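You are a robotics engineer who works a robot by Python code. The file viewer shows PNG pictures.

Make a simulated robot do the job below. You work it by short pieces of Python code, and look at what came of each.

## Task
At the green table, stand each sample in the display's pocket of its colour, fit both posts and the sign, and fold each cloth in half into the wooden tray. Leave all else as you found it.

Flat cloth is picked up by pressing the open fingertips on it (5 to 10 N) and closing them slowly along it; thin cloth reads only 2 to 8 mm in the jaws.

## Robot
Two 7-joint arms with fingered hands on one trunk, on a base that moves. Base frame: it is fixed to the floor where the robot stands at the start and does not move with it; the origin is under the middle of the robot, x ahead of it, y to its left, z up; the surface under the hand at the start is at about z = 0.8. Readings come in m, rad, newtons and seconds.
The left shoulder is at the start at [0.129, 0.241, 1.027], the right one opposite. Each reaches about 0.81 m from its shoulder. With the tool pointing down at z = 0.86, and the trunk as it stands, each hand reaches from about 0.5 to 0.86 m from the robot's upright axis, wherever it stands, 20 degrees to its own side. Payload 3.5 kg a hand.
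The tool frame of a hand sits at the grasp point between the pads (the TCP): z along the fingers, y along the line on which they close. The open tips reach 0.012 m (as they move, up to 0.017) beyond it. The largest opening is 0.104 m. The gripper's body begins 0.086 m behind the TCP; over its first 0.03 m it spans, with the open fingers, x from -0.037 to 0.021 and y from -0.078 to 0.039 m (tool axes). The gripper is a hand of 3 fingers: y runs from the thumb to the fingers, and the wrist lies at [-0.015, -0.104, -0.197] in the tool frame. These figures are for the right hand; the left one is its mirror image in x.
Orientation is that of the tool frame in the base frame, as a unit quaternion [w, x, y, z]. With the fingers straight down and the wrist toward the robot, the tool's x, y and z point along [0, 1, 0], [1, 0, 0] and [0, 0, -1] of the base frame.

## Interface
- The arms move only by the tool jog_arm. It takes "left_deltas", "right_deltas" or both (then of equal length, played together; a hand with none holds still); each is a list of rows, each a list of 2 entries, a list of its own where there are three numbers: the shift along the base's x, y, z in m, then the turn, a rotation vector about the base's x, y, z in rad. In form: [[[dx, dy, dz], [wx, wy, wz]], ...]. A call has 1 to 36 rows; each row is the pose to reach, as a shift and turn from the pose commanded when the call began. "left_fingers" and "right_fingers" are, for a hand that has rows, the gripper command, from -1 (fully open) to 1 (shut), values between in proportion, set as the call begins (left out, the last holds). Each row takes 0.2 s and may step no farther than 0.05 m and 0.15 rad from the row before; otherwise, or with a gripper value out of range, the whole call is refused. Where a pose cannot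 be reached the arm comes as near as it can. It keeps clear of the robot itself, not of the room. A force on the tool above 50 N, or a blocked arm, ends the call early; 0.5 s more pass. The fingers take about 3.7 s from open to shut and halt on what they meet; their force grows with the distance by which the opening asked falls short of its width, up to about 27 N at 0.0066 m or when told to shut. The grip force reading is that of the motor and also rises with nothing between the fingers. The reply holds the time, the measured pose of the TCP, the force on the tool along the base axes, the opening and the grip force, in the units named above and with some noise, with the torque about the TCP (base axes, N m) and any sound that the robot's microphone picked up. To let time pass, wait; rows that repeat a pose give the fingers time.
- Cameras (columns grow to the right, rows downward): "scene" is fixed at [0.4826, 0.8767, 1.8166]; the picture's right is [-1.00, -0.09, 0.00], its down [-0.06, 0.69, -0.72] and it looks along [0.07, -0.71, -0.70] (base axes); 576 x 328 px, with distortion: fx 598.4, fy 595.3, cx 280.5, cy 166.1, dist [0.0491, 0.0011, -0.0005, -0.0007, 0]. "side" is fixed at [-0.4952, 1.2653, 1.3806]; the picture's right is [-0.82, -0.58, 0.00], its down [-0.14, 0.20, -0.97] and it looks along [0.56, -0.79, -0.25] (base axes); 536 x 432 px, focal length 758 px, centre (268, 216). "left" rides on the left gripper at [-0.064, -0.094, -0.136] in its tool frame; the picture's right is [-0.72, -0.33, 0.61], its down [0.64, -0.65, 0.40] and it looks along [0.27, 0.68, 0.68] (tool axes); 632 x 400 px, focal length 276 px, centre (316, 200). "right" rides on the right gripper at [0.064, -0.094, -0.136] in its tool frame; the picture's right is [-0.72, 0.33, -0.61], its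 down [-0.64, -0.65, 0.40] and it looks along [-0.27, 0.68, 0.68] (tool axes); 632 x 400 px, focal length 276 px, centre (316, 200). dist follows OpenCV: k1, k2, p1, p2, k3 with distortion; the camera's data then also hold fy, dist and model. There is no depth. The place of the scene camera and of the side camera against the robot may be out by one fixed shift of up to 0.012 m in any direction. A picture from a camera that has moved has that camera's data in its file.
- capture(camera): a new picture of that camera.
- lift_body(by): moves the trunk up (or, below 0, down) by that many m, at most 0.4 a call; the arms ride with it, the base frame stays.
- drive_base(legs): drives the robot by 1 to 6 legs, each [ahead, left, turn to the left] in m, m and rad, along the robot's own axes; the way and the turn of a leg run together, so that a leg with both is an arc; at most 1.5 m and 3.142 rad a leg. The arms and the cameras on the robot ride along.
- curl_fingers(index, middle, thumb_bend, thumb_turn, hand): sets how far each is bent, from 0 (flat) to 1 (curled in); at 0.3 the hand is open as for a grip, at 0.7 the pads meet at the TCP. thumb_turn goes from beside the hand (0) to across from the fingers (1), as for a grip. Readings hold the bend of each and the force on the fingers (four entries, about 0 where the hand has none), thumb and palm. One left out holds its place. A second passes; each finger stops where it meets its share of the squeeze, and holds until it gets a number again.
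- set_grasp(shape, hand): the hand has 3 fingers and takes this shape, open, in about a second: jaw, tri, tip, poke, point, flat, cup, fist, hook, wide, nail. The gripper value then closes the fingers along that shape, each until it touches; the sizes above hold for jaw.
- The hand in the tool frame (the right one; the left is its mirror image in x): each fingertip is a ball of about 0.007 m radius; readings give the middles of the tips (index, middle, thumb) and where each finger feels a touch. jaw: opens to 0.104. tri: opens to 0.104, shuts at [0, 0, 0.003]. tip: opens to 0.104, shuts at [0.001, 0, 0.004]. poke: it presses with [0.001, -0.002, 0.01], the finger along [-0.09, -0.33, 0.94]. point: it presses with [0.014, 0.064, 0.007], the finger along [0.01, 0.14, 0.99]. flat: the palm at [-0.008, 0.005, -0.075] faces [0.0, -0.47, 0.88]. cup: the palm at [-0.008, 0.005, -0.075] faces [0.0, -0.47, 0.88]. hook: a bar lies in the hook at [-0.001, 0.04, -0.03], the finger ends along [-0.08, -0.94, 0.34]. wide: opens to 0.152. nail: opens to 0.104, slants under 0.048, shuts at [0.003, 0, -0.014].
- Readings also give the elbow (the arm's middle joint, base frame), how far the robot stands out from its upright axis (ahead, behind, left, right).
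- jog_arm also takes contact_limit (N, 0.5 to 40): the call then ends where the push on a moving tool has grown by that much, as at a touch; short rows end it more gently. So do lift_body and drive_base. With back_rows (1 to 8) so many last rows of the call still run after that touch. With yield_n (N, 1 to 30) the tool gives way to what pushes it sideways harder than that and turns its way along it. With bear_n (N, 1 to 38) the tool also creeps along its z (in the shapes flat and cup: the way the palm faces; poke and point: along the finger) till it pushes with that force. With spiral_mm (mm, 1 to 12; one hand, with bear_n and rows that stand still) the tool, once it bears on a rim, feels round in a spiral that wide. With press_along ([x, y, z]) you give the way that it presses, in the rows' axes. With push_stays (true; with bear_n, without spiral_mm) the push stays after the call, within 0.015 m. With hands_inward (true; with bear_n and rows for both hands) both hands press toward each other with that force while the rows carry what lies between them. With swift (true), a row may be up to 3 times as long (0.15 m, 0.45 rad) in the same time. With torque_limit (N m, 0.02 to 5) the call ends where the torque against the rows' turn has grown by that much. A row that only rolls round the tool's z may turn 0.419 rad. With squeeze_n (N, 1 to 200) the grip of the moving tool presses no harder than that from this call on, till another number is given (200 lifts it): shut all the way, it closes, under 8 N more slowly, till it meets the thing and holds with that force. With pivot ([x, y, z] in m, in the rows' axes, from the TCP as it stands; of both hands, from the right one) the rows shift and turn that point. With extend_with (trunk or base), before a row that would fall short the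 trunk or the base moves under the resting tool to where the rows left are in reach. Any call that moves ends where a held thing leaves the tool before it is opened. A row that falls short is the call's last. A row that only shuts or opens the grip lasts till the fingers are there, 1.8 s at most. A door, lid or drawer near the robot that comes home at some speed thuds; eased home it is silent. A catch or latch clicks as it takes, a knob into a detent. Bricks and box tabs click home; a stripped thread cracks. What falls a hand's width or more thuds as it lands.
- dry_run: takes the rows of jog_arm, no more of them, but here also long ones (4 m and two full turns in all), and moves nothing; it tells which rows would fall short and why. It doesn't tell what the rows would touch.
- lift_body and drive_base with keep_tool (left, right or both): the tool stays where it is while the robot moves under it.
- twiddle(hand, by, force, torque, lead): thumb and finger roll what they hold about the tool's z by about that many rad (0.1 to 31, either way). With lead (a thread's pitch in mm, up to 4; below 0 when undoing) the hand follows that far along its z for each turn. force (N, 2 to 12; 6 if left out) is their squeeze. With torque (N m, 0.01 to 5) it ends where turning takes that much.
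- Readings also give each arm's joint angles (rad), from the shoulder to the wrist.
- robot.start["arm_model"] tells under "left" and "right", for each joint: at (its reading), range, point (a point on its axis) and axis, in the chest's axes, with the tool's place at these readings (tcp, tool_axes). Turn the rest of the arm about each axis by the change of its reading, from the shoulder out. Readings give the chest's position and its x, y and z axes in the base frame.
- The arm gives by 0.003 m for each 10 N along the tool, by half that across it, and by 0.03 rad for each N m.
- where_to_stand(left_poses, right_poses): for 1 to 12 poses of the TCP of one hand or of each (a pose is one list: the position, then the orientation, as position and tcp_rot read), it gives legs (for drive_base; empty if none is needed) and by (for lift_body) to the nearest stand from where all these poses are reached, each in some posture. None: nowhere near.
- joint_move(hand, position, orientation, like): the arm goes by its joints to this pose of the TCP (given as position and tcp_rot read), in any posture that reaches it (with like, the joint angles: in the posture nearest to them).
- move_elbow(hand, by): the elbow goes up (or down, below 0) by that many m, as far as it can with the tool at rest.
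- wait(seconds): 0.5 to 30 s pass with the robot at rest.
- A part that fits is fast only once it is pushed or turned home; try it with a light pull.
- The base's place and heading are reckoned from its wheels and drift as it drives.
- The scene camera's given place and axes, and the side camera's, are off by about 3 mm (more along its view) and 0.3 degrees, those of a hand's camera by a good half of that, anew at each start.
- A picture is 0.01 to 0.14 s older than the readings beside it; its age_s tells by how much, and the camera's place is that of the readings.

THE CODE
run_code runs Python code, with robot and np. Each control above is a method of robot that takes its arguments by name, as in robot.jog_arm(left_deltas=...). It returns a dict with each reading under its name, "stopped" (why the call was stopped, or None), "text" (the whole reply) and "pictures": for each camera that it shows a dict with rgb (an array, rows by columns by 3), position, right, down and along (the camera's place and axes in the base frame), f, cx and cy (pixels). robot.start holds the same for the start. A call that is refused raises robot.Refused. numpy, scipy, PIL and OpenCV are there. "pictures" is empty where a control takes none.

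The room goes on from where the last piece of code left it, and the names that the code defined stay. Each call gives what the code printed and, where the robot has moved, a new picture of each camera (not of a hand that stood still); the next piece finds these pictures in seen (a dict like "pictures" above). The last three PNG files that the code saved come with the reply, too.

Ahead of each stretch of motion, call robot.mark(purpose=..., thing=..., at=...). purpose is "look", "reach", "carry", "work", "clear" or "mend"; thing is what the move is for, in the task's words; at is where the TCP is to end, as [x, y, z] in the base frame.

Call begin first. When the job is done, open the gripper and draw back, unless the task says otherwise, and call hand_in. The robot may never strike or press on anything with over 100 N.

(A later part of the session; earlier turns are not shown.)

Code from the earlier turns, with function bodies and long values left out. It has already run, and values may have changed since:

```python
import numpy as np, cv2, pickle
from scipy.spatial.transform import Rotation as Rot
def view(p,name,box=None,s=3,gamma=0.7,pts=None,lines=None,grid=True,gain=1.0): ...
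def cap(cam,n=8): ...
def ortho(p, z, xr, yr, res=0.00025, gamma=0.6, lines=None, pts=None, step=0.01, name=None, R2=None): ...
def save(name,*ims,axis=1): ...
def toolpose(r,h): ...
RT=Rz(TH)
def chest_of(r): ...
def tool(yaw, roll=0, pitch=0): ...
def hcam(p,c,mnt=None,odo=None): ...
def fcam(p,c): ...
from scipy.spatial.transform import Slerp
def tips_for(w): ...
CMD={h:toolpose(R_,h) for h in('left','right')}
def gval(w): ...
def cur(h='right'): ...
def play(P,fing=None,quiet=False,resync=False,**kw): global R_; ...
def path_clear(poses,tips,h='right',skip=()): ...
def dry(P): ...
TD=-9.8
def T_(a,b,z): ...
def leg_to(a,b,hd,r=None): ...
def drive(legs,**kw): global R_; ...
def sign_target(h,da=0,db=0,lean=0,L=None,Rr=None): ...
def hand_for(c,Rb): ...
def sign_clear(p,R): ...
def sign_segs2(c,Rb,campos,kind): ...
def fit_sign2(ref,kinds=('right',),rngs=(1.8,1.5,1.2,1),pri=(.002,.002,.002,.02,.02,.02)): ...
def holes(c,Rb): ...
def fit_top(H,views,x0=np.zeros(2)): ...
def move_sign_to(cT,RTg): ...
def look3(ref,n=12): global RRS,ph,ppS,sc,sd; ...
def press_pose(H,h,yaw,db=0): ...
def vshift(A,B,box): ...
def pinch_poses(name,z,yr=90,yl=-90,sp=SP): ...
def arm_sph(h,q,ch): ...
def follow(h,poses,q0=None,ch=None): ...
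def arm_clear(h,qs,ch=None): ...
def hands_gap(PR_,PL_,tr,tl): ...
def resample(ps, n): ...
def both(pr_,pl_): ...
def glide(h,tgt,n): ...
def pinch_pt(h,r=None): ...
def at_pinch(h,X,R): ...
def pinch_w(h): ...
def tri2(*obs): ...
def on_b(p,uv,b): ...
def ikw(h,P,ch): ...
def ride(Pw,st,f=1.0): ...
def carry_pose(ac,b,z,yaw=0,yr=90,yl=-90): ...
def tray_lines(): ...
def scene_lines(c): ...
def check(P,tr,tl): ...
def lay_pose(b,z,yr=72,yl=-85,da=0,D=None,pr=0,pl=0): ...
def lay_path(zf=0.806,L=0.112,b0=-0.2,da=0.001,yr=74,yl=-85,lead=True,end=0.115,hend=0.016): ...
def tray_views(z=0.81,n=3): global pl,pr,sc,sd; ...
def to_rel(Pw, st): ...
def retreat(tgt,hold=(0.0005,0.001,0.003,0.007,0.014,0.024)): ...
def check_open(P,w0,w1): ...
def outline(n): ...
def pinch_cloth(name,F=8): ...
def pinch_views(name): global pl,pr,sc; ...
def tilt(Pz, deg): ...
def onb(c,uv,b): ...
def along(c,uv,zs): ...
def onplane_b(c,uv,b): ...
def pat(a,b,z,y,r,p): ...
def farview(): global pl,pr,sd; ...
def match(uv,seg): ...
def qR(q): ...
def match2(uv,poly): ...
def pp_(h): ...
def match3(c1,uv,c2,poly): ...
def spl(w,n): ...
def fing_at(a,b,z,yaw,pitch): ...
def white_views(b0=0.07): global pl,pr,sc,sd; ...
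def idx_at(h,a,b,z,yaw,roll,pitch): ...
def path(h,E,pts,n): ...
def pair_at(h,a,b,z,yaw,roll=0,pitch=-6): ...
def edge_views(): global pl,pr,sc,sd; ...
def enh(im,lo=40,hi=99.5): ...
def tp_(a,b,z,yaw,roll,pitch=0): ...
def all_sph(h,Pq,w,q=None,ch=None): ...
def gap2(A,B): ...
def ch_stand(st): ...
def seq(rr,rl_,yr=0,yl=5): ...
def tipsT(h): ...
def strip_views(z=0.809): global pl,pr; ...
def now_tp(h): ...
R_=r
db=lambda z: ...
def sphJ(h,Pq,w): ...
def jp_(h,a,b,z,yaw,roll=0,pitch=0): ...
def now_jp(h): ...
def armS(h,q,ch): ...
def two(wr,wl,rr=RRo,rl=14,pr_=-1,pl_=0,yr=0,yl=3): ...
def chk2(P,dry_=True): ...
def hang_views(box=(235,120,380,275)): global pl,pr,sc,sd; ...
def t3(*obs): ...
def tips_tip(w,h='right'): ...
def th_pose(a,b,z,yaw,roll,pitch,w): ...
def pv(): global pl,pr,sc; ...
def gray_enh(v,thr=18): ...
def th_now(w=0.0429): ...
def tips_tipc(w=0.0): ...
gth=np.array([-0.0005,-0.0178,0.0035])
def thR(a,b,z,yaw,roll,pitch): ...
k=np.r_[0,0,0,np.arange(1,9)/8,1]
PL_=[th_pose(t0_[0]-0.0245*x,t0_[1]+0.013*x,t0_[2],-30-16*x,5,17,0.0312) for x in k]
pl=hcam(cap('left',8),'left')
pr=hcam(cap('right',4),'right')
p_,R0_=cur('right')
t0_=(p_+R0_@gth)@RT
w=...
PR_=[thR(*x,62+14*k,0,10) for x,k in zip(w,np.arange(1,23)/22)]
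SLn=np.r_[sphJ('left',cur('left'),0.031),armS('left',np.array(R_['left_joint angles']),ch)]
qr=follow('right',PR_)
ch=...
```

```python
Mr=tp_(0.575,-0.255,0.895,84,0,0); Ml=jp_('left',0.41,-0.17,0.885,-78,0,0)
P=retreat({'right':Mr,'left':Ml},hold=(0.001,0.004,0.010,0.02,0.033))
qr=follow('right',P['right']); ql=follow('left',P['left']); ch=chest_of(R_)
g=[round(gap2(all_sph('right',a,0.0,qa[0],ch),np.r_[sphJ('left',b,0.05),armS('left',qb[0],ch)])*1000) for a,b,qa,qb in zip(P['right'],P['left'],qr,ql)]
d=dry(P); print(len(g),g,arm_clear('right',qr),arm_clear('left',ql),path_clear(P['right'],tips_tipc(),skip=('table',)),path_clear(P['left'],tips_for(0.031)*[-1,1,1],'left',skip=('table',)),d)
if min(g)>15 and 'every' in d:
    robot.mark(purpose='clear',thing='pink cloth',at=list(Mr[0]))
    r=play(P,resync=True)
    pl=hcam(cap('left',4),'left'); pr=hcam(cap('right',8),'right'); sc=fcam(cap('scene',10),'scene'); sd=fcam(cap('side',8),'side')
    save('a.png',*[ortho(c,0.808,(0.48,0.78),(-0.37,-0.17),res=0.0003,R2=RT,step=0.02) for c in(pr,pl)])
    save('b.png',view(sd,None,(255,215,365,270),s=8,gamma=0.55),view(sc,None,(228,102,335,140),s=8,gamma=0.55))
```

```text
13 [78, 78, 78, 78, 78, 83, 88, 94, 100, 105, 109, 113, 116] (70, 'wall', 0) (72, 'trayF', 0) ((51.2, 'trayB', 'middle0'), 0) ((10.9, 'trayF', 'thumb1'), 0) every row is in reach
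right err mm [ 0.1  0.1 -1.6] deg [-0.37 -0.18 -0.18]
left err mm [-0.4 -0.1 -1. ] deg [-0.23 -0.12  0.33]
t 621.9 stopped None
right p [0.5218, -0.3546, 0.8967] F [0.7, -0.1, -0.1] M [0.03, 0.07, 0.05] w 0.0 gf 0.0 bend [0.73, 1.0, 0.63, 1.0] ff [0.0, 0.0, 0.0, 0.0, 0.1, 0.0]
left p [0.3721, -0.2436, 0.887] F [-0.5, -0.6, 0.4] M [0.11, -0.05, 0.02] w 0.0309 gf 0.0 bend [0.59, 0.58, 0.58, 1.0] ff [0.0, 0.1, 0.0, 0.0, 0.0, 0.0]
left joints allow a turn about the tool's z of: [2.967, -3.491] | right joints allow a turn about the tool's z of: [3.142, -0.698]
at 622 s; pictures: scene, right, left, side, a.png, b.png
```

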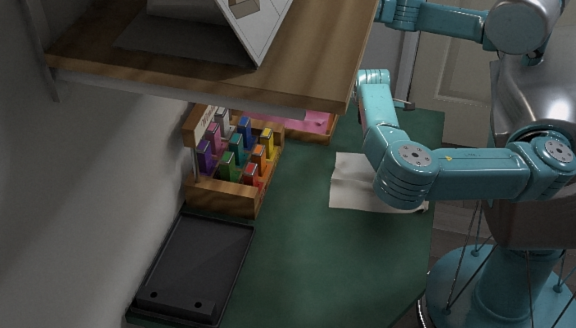

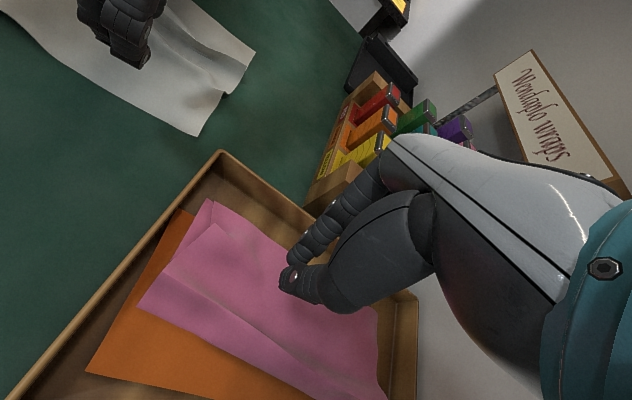

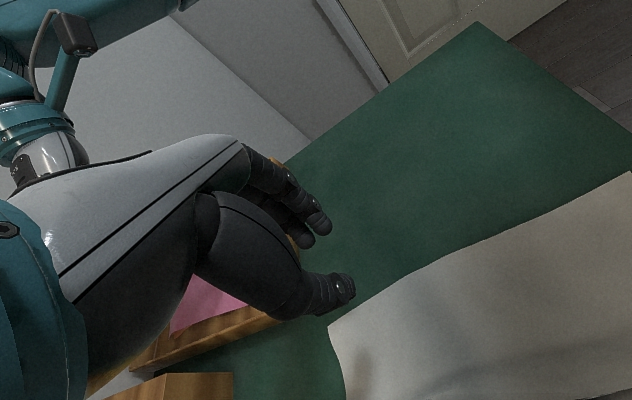

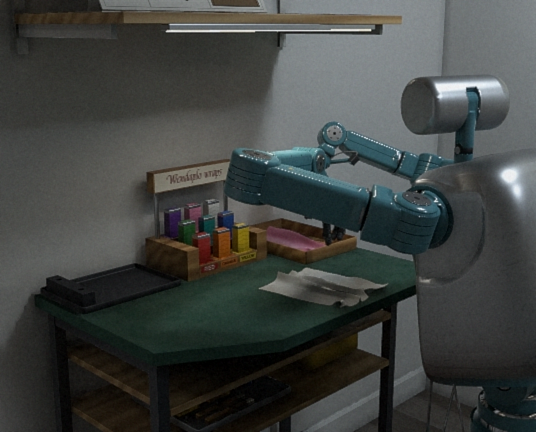

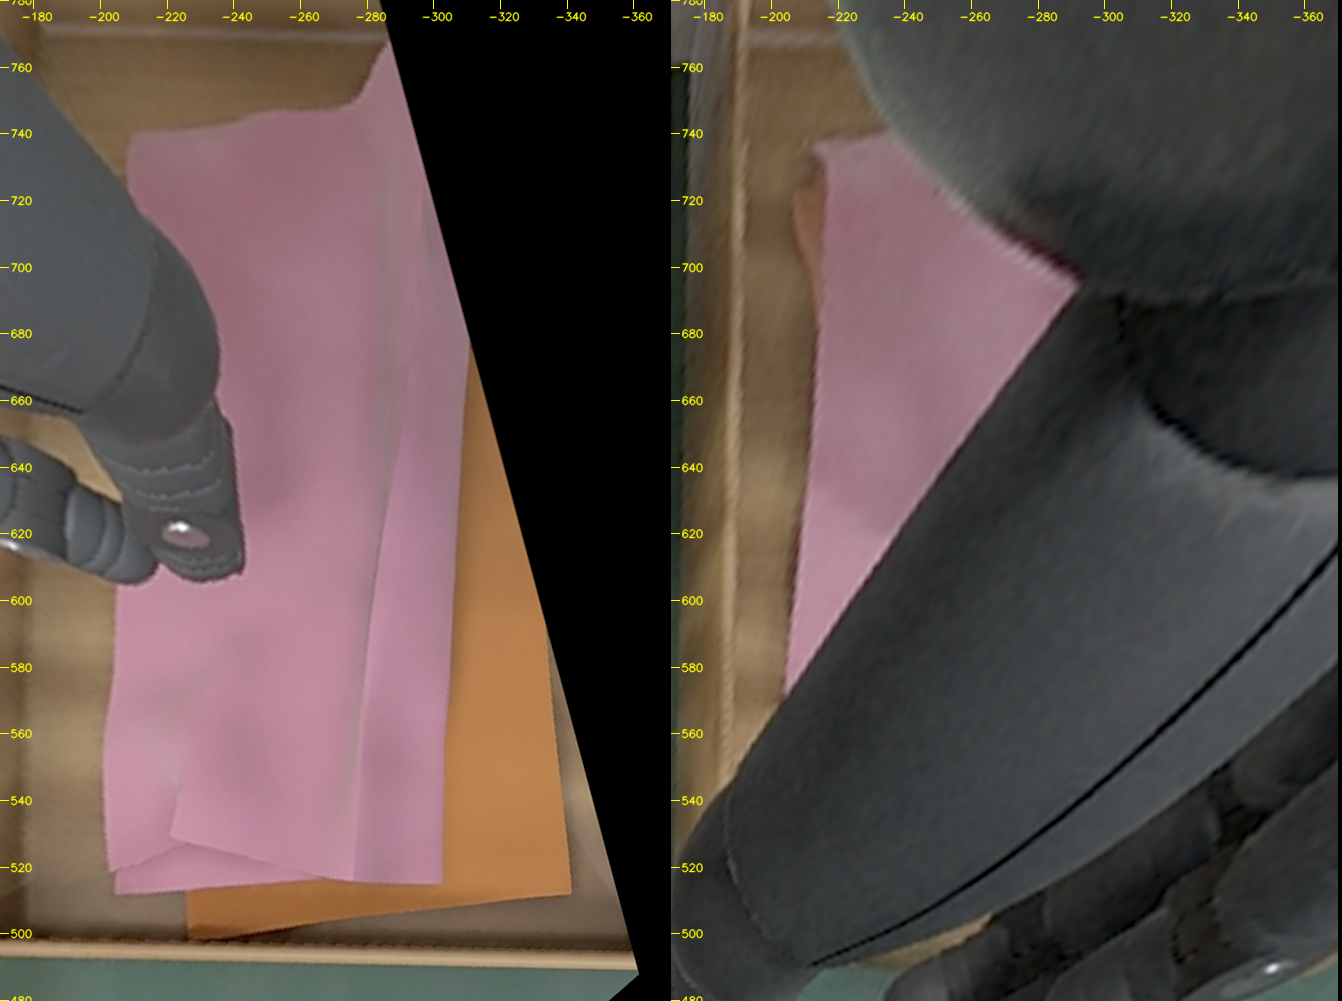

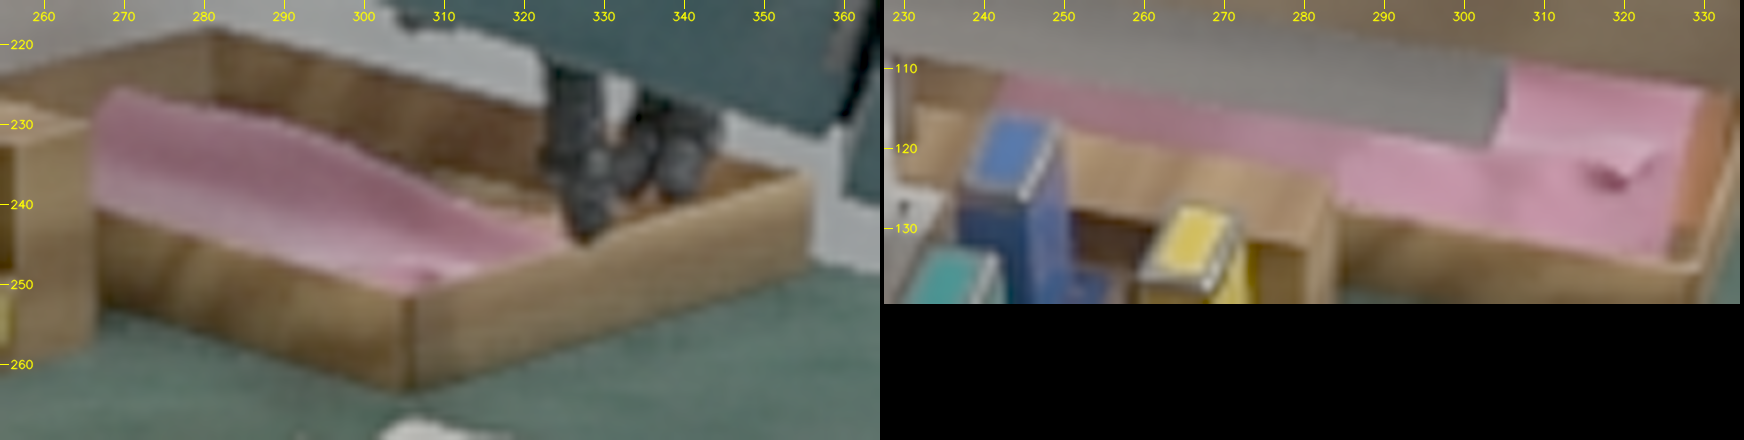

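```python
Hr=jp_('right',0.418,-0.062,0.848,92); Hl=jp_('left',0.292,-0.068,0.848,-88)
n=14
P={'right':path('right',Hr,[(0.51,-0.185,0.892),(0.44,-0.09,0.872)],n),'left':path('left',Hl,[(0.36,-0.125,0.882),(0.305,-0.078,0.866)],n)}
def chkJ(P,w=0.06,ch=None):
    qr=follow('right',P['right']); ql=follow('left',P['left']); ch=chest_of(R_)
    g=[round(gap2(np.r_[sphJ('right',a,w),armS('right',qa[0],ch)],np.r_[sphJ('left',b,w),armS('left',qb[0],ch)])*1000) for a,b,qa,qb in zip(P['right'],P['left'],qr,ql)]
    print('gap',min(g),'ik',round(max(e for q,e in qr),4),round(max(e for q,e in ql),4),qr[-1][0].round(2),ql[-1][0].round(2),arm_clear('right',qr),arm_clear('left',ql))
    print(path_clear(P['right'],tips_for(w),skip=('table',)),path_clear(P['left'],tips_for(w)*[-1,1,1],'left',skip=('table',)))
    d=dry(P); print(d); return min(g)>8 and 'every row' in d
chkJ(P,0.09)
P2={h:P[h]+[(P[h][-1][0]+[0,0,-0.04],P[h][-1][1])] for h in P}; print(dry(P2))
print(robot.start['arm_model']['left']['range'])
```

```text
gap 57 ik 0.0001 0.0134 [ 1.65  0.1  -1.23  1.59  1.42 -1.24 -0.13] [ 2.31  1.03 -1.96  2.41  1.96 -0.79 -0.39] (114, 'table', 13) (153, 'table', 13)
((43.2, 'trayF', 'thumb2'), 5) ((74.4, 'trayF', 'middle2'), 0)
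every row is in reach
every row is in reach
[[-1.15192, 2.96706], [-0.40143, 2.56563], [-2.56563, 2.56563], [0.03491, 2.51327], [-2.86234, 2.86234], [-2.00713, 2.00713], [-3.00197, 3.00197]]
at 622 s; pictures: scene, side
```

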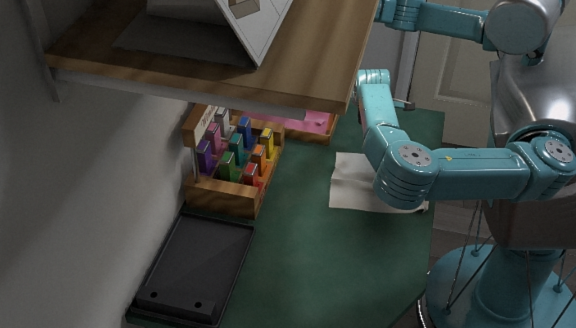

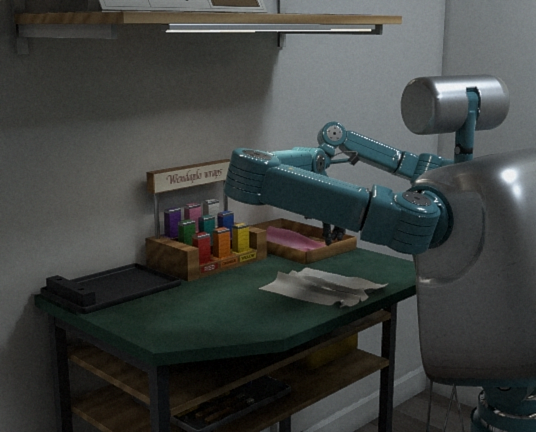

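```python
robot.mark(purpose='reach',thing='white cloth',at=list(Hr[0]))
r=robot.set_grasp(shape='jaw',hand='right'); R_=r
r=drive([leg_to(-0.112,-0.185,3.3)])
print(now_jp('right'),now_jp('left'))
n=12
P={'right':path('right',Hr,[(0.48,-0.165,0.89),(0.432,-0.085,0.87)],n),'left':path('left',Hl,[(0.332,-0.112,0.88),(0.30,-0.076,0.865)],n)}
if chkJ(P,0.09):
    r=play(P,{'right':gval(0.060),'left':gval(0.060)})
    white_views(-0.07)
```

```text
t 624.5 stopped None
left p [0.3253, -0.2056, 0.8871] F [-0.3, -0.2, 0.6] M [0.06, -0.03, 0.02] w 0.0309 gf 0.0 bend [0.59, 0.58, 0.58, 1.0] ff [0.0, 0.1, 0.0, 0.1, 0.0, 0.0]
right p [0.4759, -0.3165, 0.897] F [0.6, 0.1, -0.3] M [0.01, 0.08, 0.03] w 0.0975 gf 0.1 bend [0.31, 0.3, 0.34, 0.98] ff [0.1, 0.1, 0.1, 0.1, 0.0, 0.1]
base (a,b,hd) [-0.1091 -0.1767  0.    ] 3.22
[ 0.5245 -0.2253  0.894 ] [ 0.357  -0.1408  0.8841]
gap 68 ik 0.0001 0.0001 [ 1.65  0.14 -1.19  1.44  1.5  -1.27 -0.34] [ 2.11  0.89 -1.75  2.27  1.87 -0.86 -0.32] (112, 'table', 11) (153, 'table', 11)
((47.0, 'trayF', 'thumb2'), 3) ((119.8, 'trayF', 'middle2'), 0)
every row is in reach
right err mm [ 0.3  0.2 -0.8] deg [-0.22  0.13 -0.23]
left err mm [-0.4 -0.2  0. ] deg [-0.02 -0.23  0.12]
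t 628.1 stopped None
right p [0.3994, -0.1373, 0.8502] F [0.6, -0.5, 0.4] M [0.04, 0.08, 0.03] w 0.0594 gf 0.1 bend [0.47, 0.47, 0.48, 1.0] ff [0.1, 0.0, 0.1, 0.0, 0.0, 0.1]
left p [0.2734, -0.1227, 0.851] F [-0.5, -0.6, 0.5] M [0.1, -0.06, 0.03] w 0.0576 gf 0.1 bend [0.47, 0.47, 0.48, 1.0] ff [0.0, 0.1, 0.0, 0.0, 0.0, 0.1]
left joints allow a turn about the tool's z of: [1.571, -0.524] | right joints allow a turn about the tool's z of: [1.222, -1.047]
at 628 s; pictures: scene, right, left, side, a.png, b.png
```

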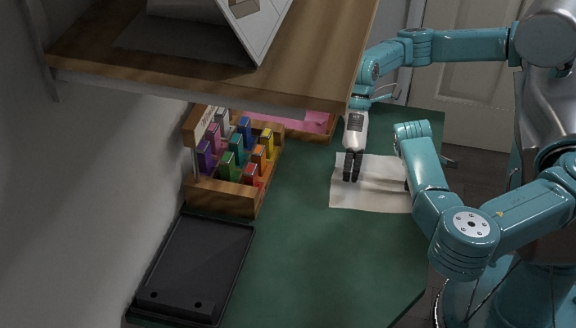

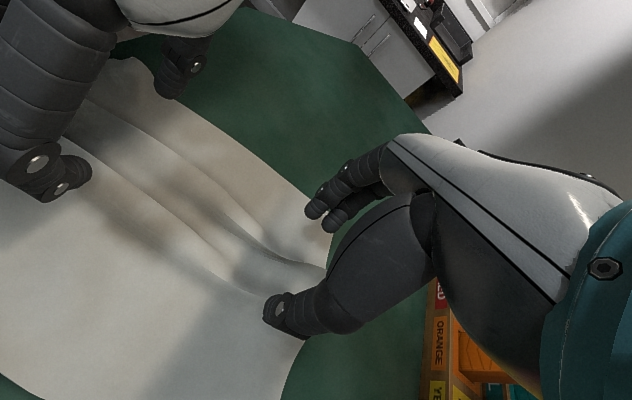

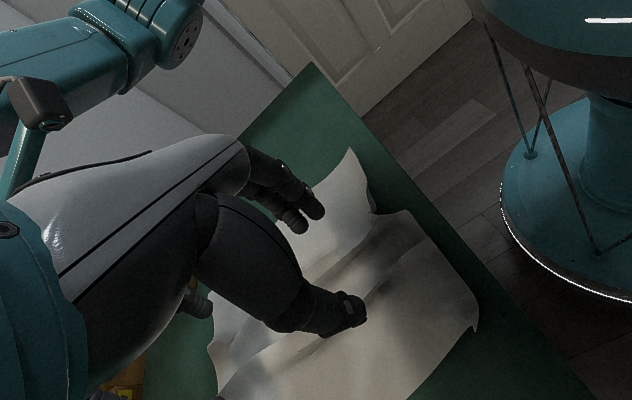

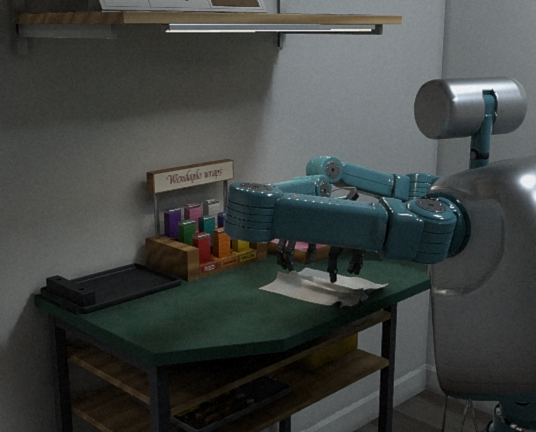

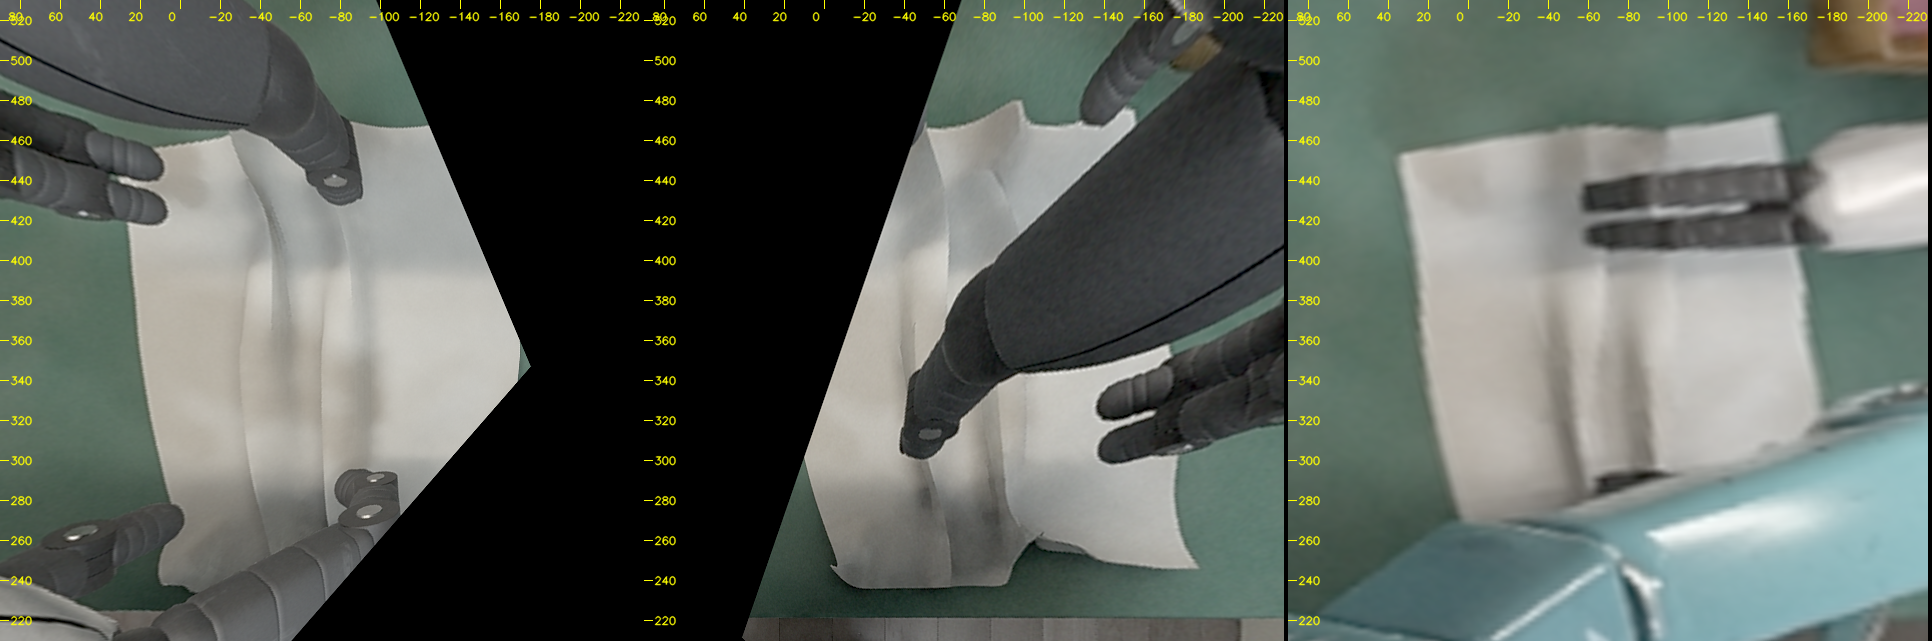

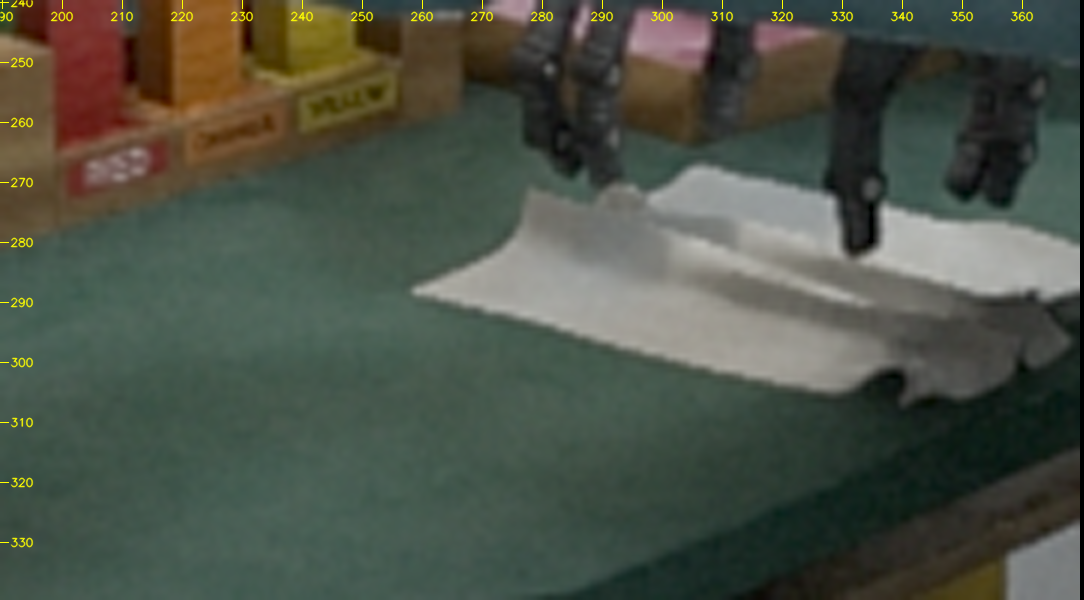

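```python
Er=jp_('right',0.418,-0.0595,0.8125,93,0,0.2); El=jp_('left',0.292,-0.0675,0.8125,-88,0,0.2)
robot.mark(purpose='work',thing='white cloth',at=list(Er[0]))
P={'right':glide('right',Er,5),'left':glide('left',El,5)}
r=play(P,quiet=True)
r=play({h:[cur(h)]*7 for h in P},bear_n=4.5,press_along=[0,0,-1]); print(tipsT('right').round(4),tipsT('left').round(4))
if not r['stopped']:
    r=play({h:[cur(h)]*9 for h in P},{'right':gval(0.101),'left':gval(0.101)},resync=True); print(tipsT('right').round(4),tipsT('left').round(4))
    white_views(-0.07)
```

```text
right err mm [-0.5  0.7 -3.4] deg [ 0.04  0.13 -0.3 ]
left err mm [-0.4 -0.4 -3. ] deg [-0.05 -0.35  0.12]
t 631.4 stopped None
right p [0.399, -0.1343, 0.8121] F [0.0, 0.6, 5.2] M [-0.09, -0.06, 0.0] w 0.0612 gf 7.4 bend [0.47, 0.47, 0.46, 1.0] ff [0.1, 0.0, 0.1, 0.0, 0.0, 0.0]
left p [0.2735, -0.1224, 0.8125] F [0.3, -0.4, 5.8] M [0.01, -0.02, 0.0] w 0.0597 gf 0.1 bend [0.47, 0.48, 0.47, 1.0] ff [0.0, 0.1, 0.0, 0.0, 0.0, 0.0]
left joints allow a turn about the tool's z of: [1.571, -0.524] | right joints allow a turn about the tool's z of: [1.222, -1.047]
[[ 0.4087 -0.0223  0.8085]
 [ 0.4247 -0.0213  0.8083]
 [ 0.4182 -0.0961  0.8091]] [[ 0.2865 -0.1067  0.808 ]
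 [ 0.3032 -0.1041  0.8085]
 [ 0.2885 -0.0306  0.8095]]
right err mm [-0.1  0.1  0. ] deg [0.12 0.11 0.  ]
left err mm [ 0.  -0.1  0. ] deg [ 0. -0.  0.]
t 634.3 stopped None
right p [0.3989, -0.1342, 0.8121] F [0.4, -0.5, -0.3] M [0.09, 0.07, 0.02] w 0.0981 gf 0.1 bend [0.31, 0.31, 0.33, 0.97] ff [0.1, 0.0, 0.0, 0.1, 0.1, 0.1]
left p [0.2735, -0.1225, 0.8125] F [0.0, -1.1, 0.6] M [0.17, 0.0, -0.01] w 0.0966 gf 0.2 bend [0.31, 0.31, 0.33, 0.98] ff [0.0, 0.0, 0.0, 0.0, 0.1, 0.0]
left joints allow a turn about the tool's z of: [1.571, -0.524] | right joints allow a turn about the tool's z of: [1.222, -1.047]
[[ 0.4077 -0.0018  0.809 ]
 [ 0.4243 -0.0005  0.808 ]
 [ 0.4185 -0.1176  0.8101]] [[ 0.2867 -0.1251  0.81  ]
 [ 0.3034 -0.1262  0.8104]
 [ 0.2889 -0.0099  0.8105]]
at 634 s; pictures: scene, right, left, side, a.png, b.png
```

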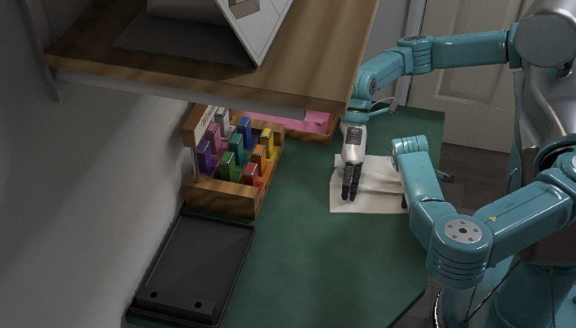

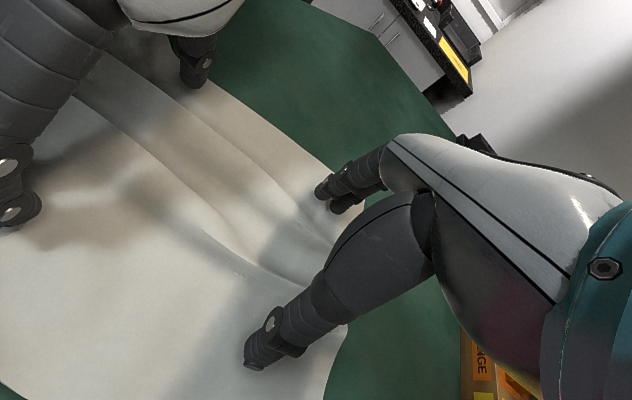

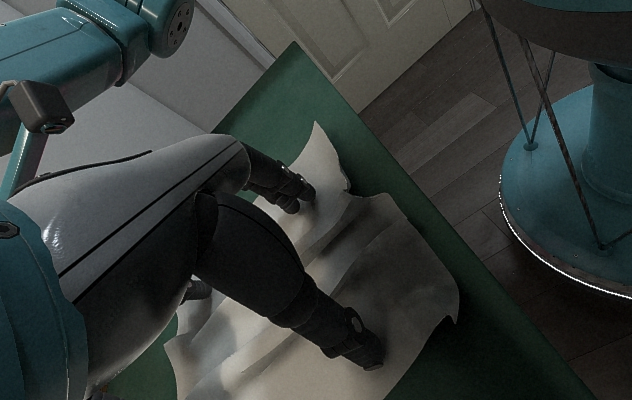

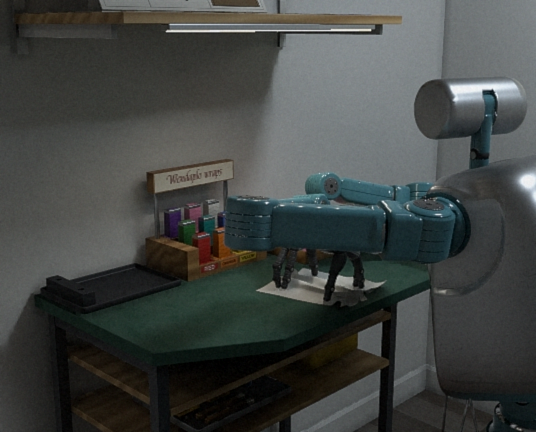

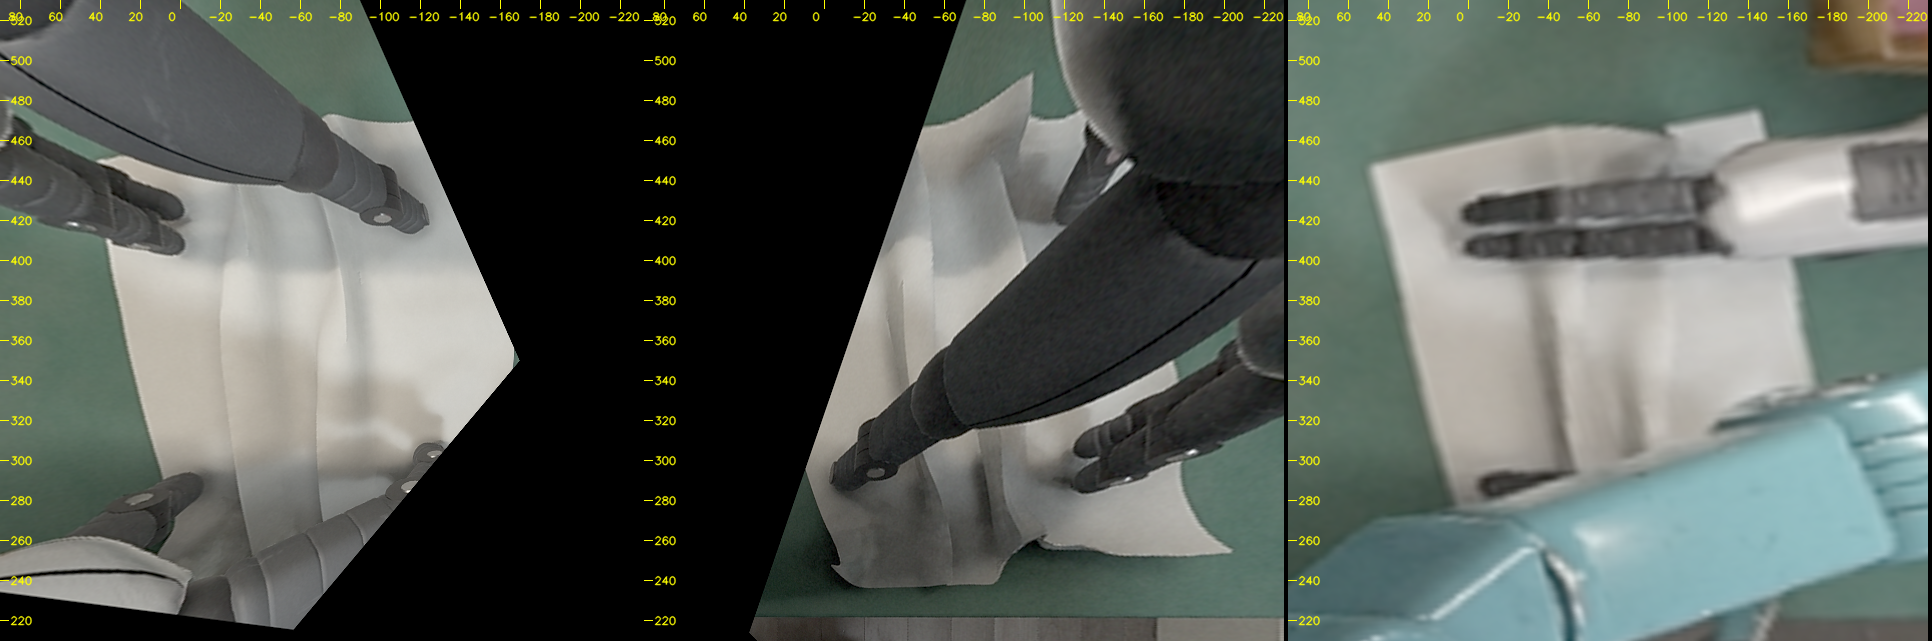

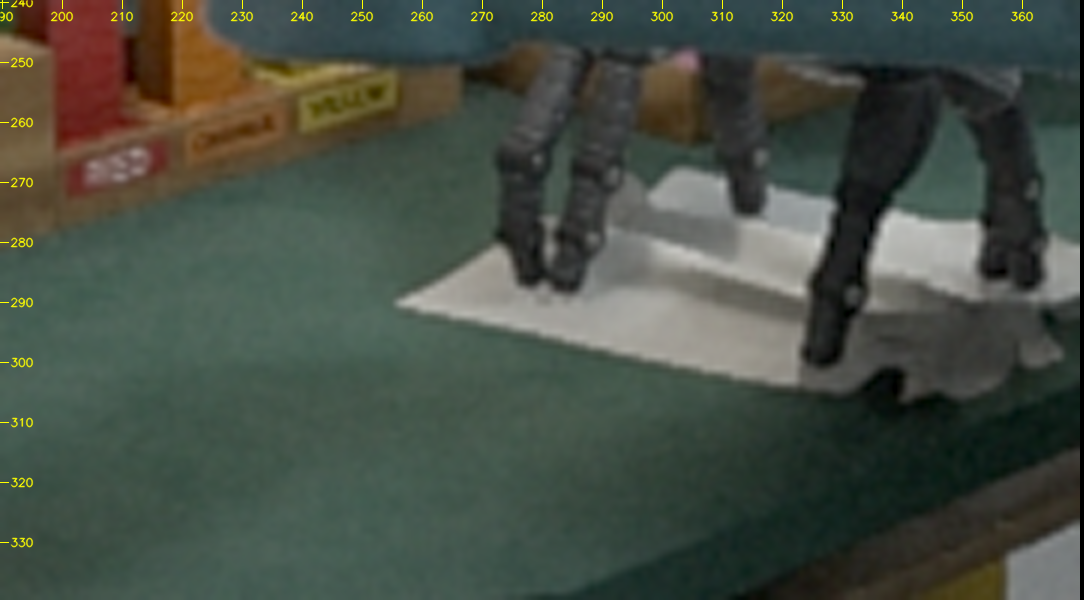

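```python
def about(h,idx,a,b,z,yaw,roll,pitch):
    t=np.array(R_[h+'_fingertips']); g=t[2] if idx==2 else (t[0]+t[1])/2
    R=tool(TD+yaw,roll,pitch); return (T_(a,b,z)-R@g,R)
tR=tipsT('right')[2]; tL=tipsT('left')[2]
robot.mark(purpose='work',thing='white cloth',at=list(T_(tR[0],tR[1]-0.022,0.81)))
pts_=[2,4,5,5,5,5]
P={'right':[about('right',2,tR[0],tR[1],0.8098,93,0,p) for p in pts_],'left':[about('left',2,tL[0],tL[1],0.8100,-88,0,p) for p in pts_]}
r=play(P,bear_n=4,press_along=[0,0,-1]); print(tipsT('right').round(4),tipsT('left').round(4))
u=np.r_[np.arange(1,9)/8,1]
P={h:[(cur(h)[0]+T_(0,s*0.024*x,0),cur(h)[1]) for x in u] for h,s in(('right',-1),('left',1))}
r=play(P,bear_n=4,press_along=[0,0,-1]); print(tipsT('right').round(4),tipsT('left').round(4))
white_views(-0.07)
```

```text
right err mm [ 0.3 -0.2 -3. ] deg [-0.78 -0.46  0.13]
left err mm [ 0.6  0.2 -2.3] deg [ 0.42  0.19 -0.24]
t 636.0 stopped None
right p [0.3988, -0.1347, 0.8137] F [-0.4, -0.1, 4.5] M [-0.3, -0.06, -0.03] w 0.0975 gf 0.1 bend [0.31, 0.31, 0.33, 0.97] ff [0.0, 0.1, 0.0, 0.0, 0.3, 0.0]
left p [0.274, -0.1219, 0.8146] F [-0.6, -0.3, 3.0] M [0.25, -0.15, 0.05] w 0.0945 gf 0.1 bend [0.31, 0.31, 0.35, 0.98] ff [0.0, 0.0, 0.1, 0.0, 0.0, 0.1]
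left joints allow a turn about the tool's z of: [3.142, -0.524] | right joints allow a turn about the tool's z of: [1.396, -1.047]
[[ 0.4067 -0.0015  0.8148]
 [ 0.4239 -0.0008  0.8137]
 [ 0.419  -0.1178  0.8076]] [[ 0.2868 -0.1244  0.8165]
 [ 0.3034 -0.1256  0.8168]
 [ 0.2894 -0.0086  0.8094]]
right err mm [0.1 1.1 1.3] deg [ 0.23 -0.01 -0.01]
left err mm [-0.4 -0.2  0.7] deg [-0.11  0.01  0.11]
t 638.5 stopped None
right p [0.3948, -0.1572, 0.815] F [1.2, 3.7, 5.1] M [-0.33, 0.05, 0.02] w 0.0903 gf 0.0 bend [0.31, 0.31, 0.39, 0.98] ff [0.0, 0.1, 0.0, 0.1, 0.1, 0.0]
left p [0.2777, -0.0985, 0.8153] F [-0.9, -2.5, 4.9] M [0.35, -0.14, 0.03] w 0.09 gf 0.0 bend [0.31, 0.31, 0.38, 0.97] ff [0.1, 0.0, 0.1, 0.0, 0.1, 0.0]
left joints allow a turn about the tool's z of: [3.142, -0.524] | right joints allow a turn about the tool's z of: [3.142, -1.396]
[[ 0.4066 -0.0244  0.8163]
 [ 0.4238 -0.0236  0.8152]
 [ 0.4166 -0.1297  0.808 ]] [[ 0.2865 -0.1007  0.8173]
 [ 0.3031 -0.1019  0.8177]
 [ 0.2867  0.0076  0.8085]]
at 644 s; pictures: scene, right, left, side, a.png, b.png
```

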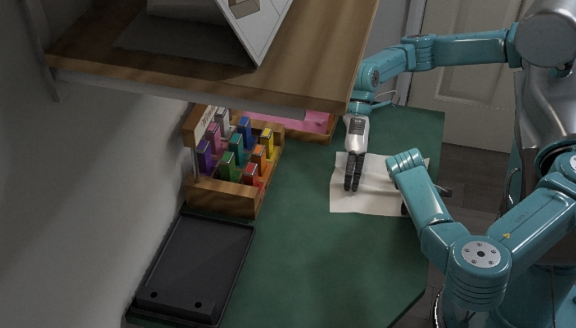

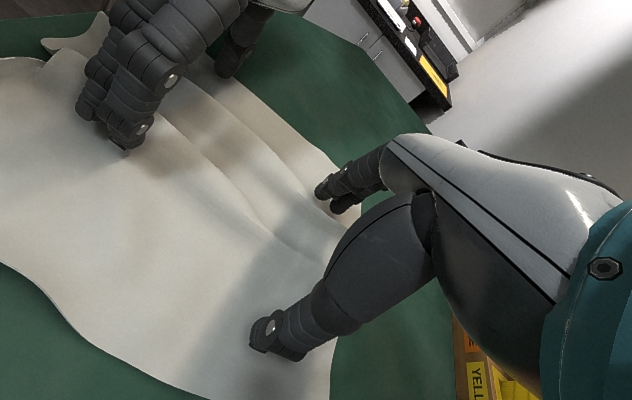

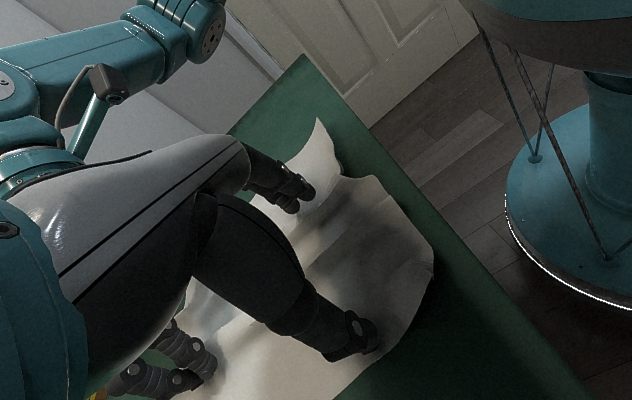

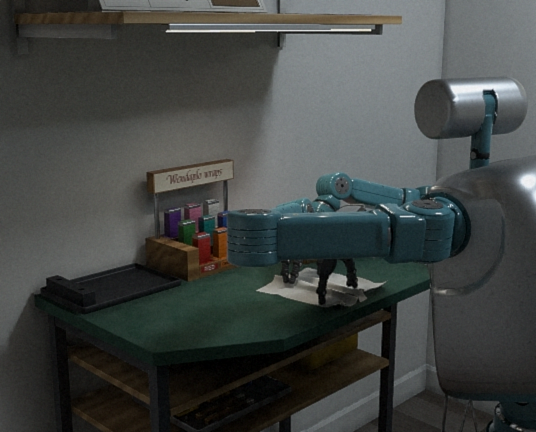

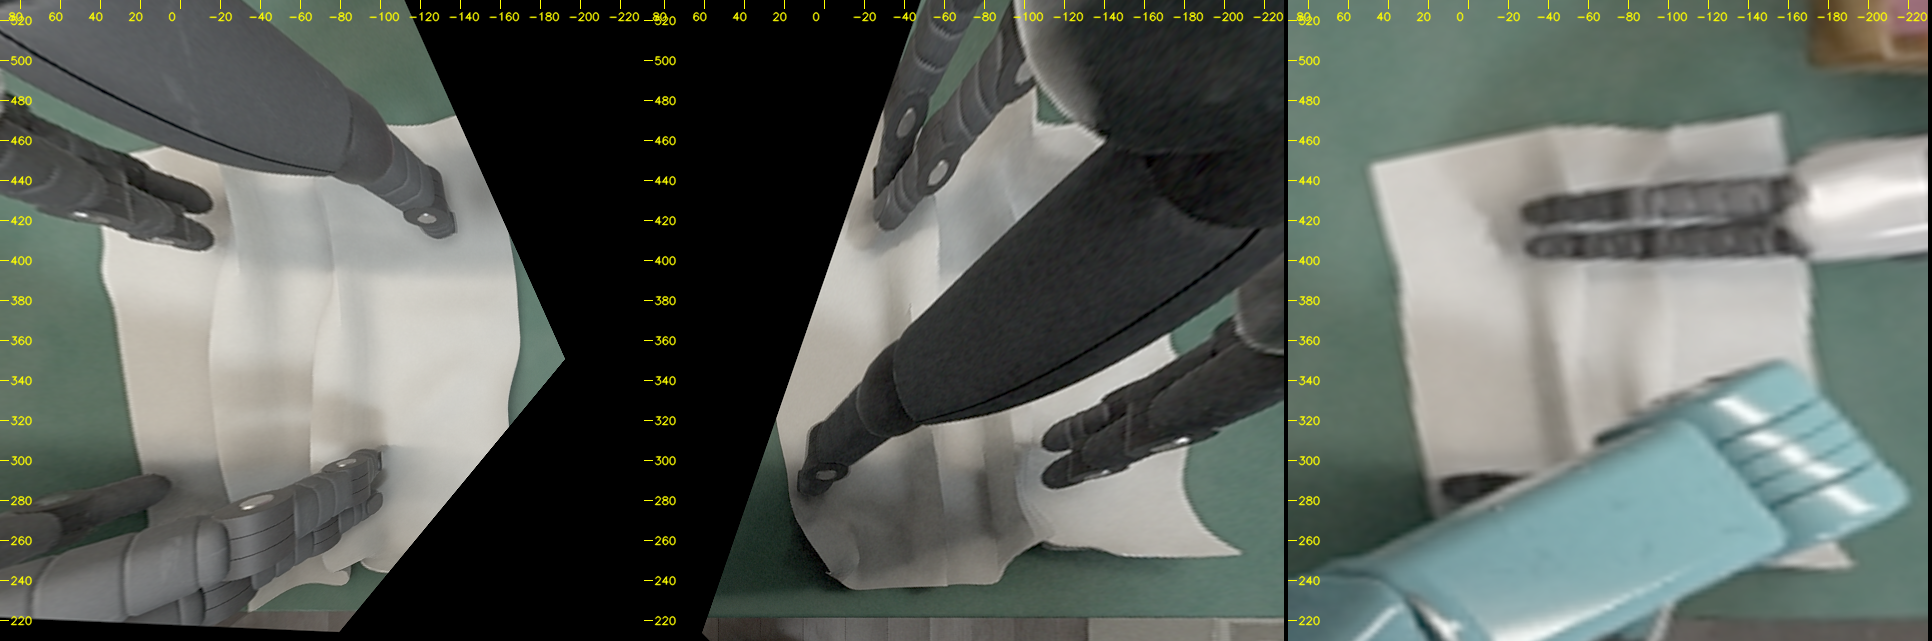

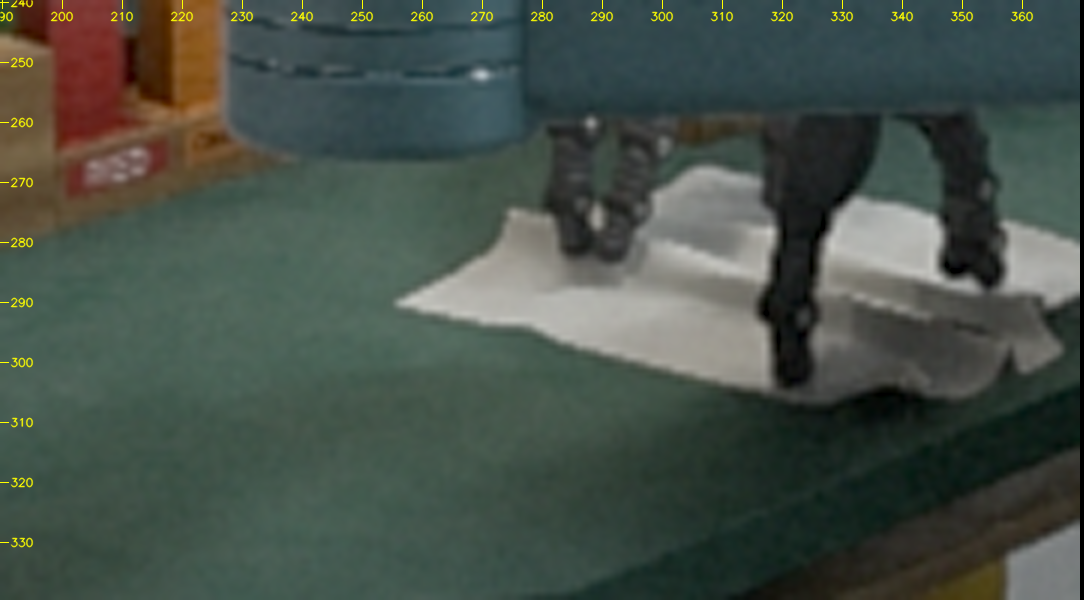

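```python
u=np.r_[np.arange(1,6)/5,1]
P={h:[(cur(h)[0]+T_(s2*0.003*x,s*0.0125*x,0),cur(h)[1]) for x in u] for h,s,s2 in(('right',-1,1),('left',1,-1))}
r=play(P,bear_n=4,press_along=[0,0,-1]); print(tipsT('right').round(4),tipsT('left').round(4))
Hr=jp_('right',0.42,-0.062,0.842,95); Hl=jp_('left',0.292,-0.072,0.842,-85)
P={}
for h,H in(('right',Hr),('left',Hl)):
    p0,R0=cur(h); Sl=Slerp([0,1],Rot.from_matrix([R0,H[1]]))
    P[h]=[(p0+[0,0,z],R0) for z in(0.004,0.012)]; q0=P[h][-1][0]
    P[h]+=[(q0+(H[0]-q0)*[x,x,x**0.5],Sl(x).as_matrix()) for x in(0.1,0.3,0.55,0.8,0.95,1,1)]
robot.mark(purpose='reach',thing='white cloth',at=list(Hr[0]))
r=play({h:P[h][:2] for h in P},resync=True,quiet=True)
r=play({h:P[h][2:] for h in P},{'right':gval(0.055),'left':gval(0.055)},resync=True)
white_views(-0.07)
```

```text
right err mm [-0.5  0.3 -0.3] deg [0.01 0.11 0.  ]
left err mm [ 0.2 -0.3 -0.1] deg [ 0.01  0.11 -0.12]
t 647.7 stopped None
right p [0.3951, -0.1697, 0.8147] F [-0.2, 3.2, 4.8] M [-0.23, 0.0, -0.06] w 0.0906 gf 0.1 bend [0.31, 0.31, 0.38, 0.97] ff [0.0, 0.1, 0.0, 0.1, 0.1, 0.0]
left p [0.2771, -0.086, 0.8152] F [0.3, -2.8, 3.4] M [0.3, -0.08, -0.05] w 0.0894 gf 0.1 bend [0.31, 0.31, 0.38, 0.98] ff [0.1, 0.0, 0.0, 0.0, 0.0, 0.0]
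left joints allow a turn about the tool's z of: [3.142, -0.524] | right joints allow a turn about the tool's z of: [3.316, -1.396]
[[ 0.4091 -0.0366  0.816 ]
 [ 0.4263 -0.0359  0.8149]
 [ 0.4199 -0.1434  0.8089]] [[ 0.2836 -0.0885  0.8172]
 [ 0.3003 -0.0897  0.8175]
 [ 0.2852  0.0189  0.8085]]
right err mm [ 0.5 -0.1 -0.1] deg [ 0.23 -0.01  0.33]
left err mm [0.8 0.3 0. ] deg [-0.1   0.23 -0.12]
t 651.0 stopped None
right p [0.4015, -0.138, 0.8449] F [-0.5, -0.1, -0.4] M [0.04, -0.08, -0.05] w 0.0546 gf 0.2 bend [0.49, 0.49, 0.49, 1.0] ff [0.0, 0.1, 0.0, 0.0, 0.0, 0.1]
left p [0.2739, -0.1262, 0.845] F [-0.4, 0.0, 0.3] M [0.02, -0.03, 0.04] w 0.0546 gf 0.0 bend [0.49, 0.49, 0.49, 1.0] ff [0.0, 0.0, 0.0, 0.0, 0.1, 0.0]
left joints allow a turn about the tool's z of: [1.571, -0.524] | right joints allow a turn about the tool's z of: [1.222, -1.047]
at 651 s; pictures: scene, right, left, side, a.png, b.png
```

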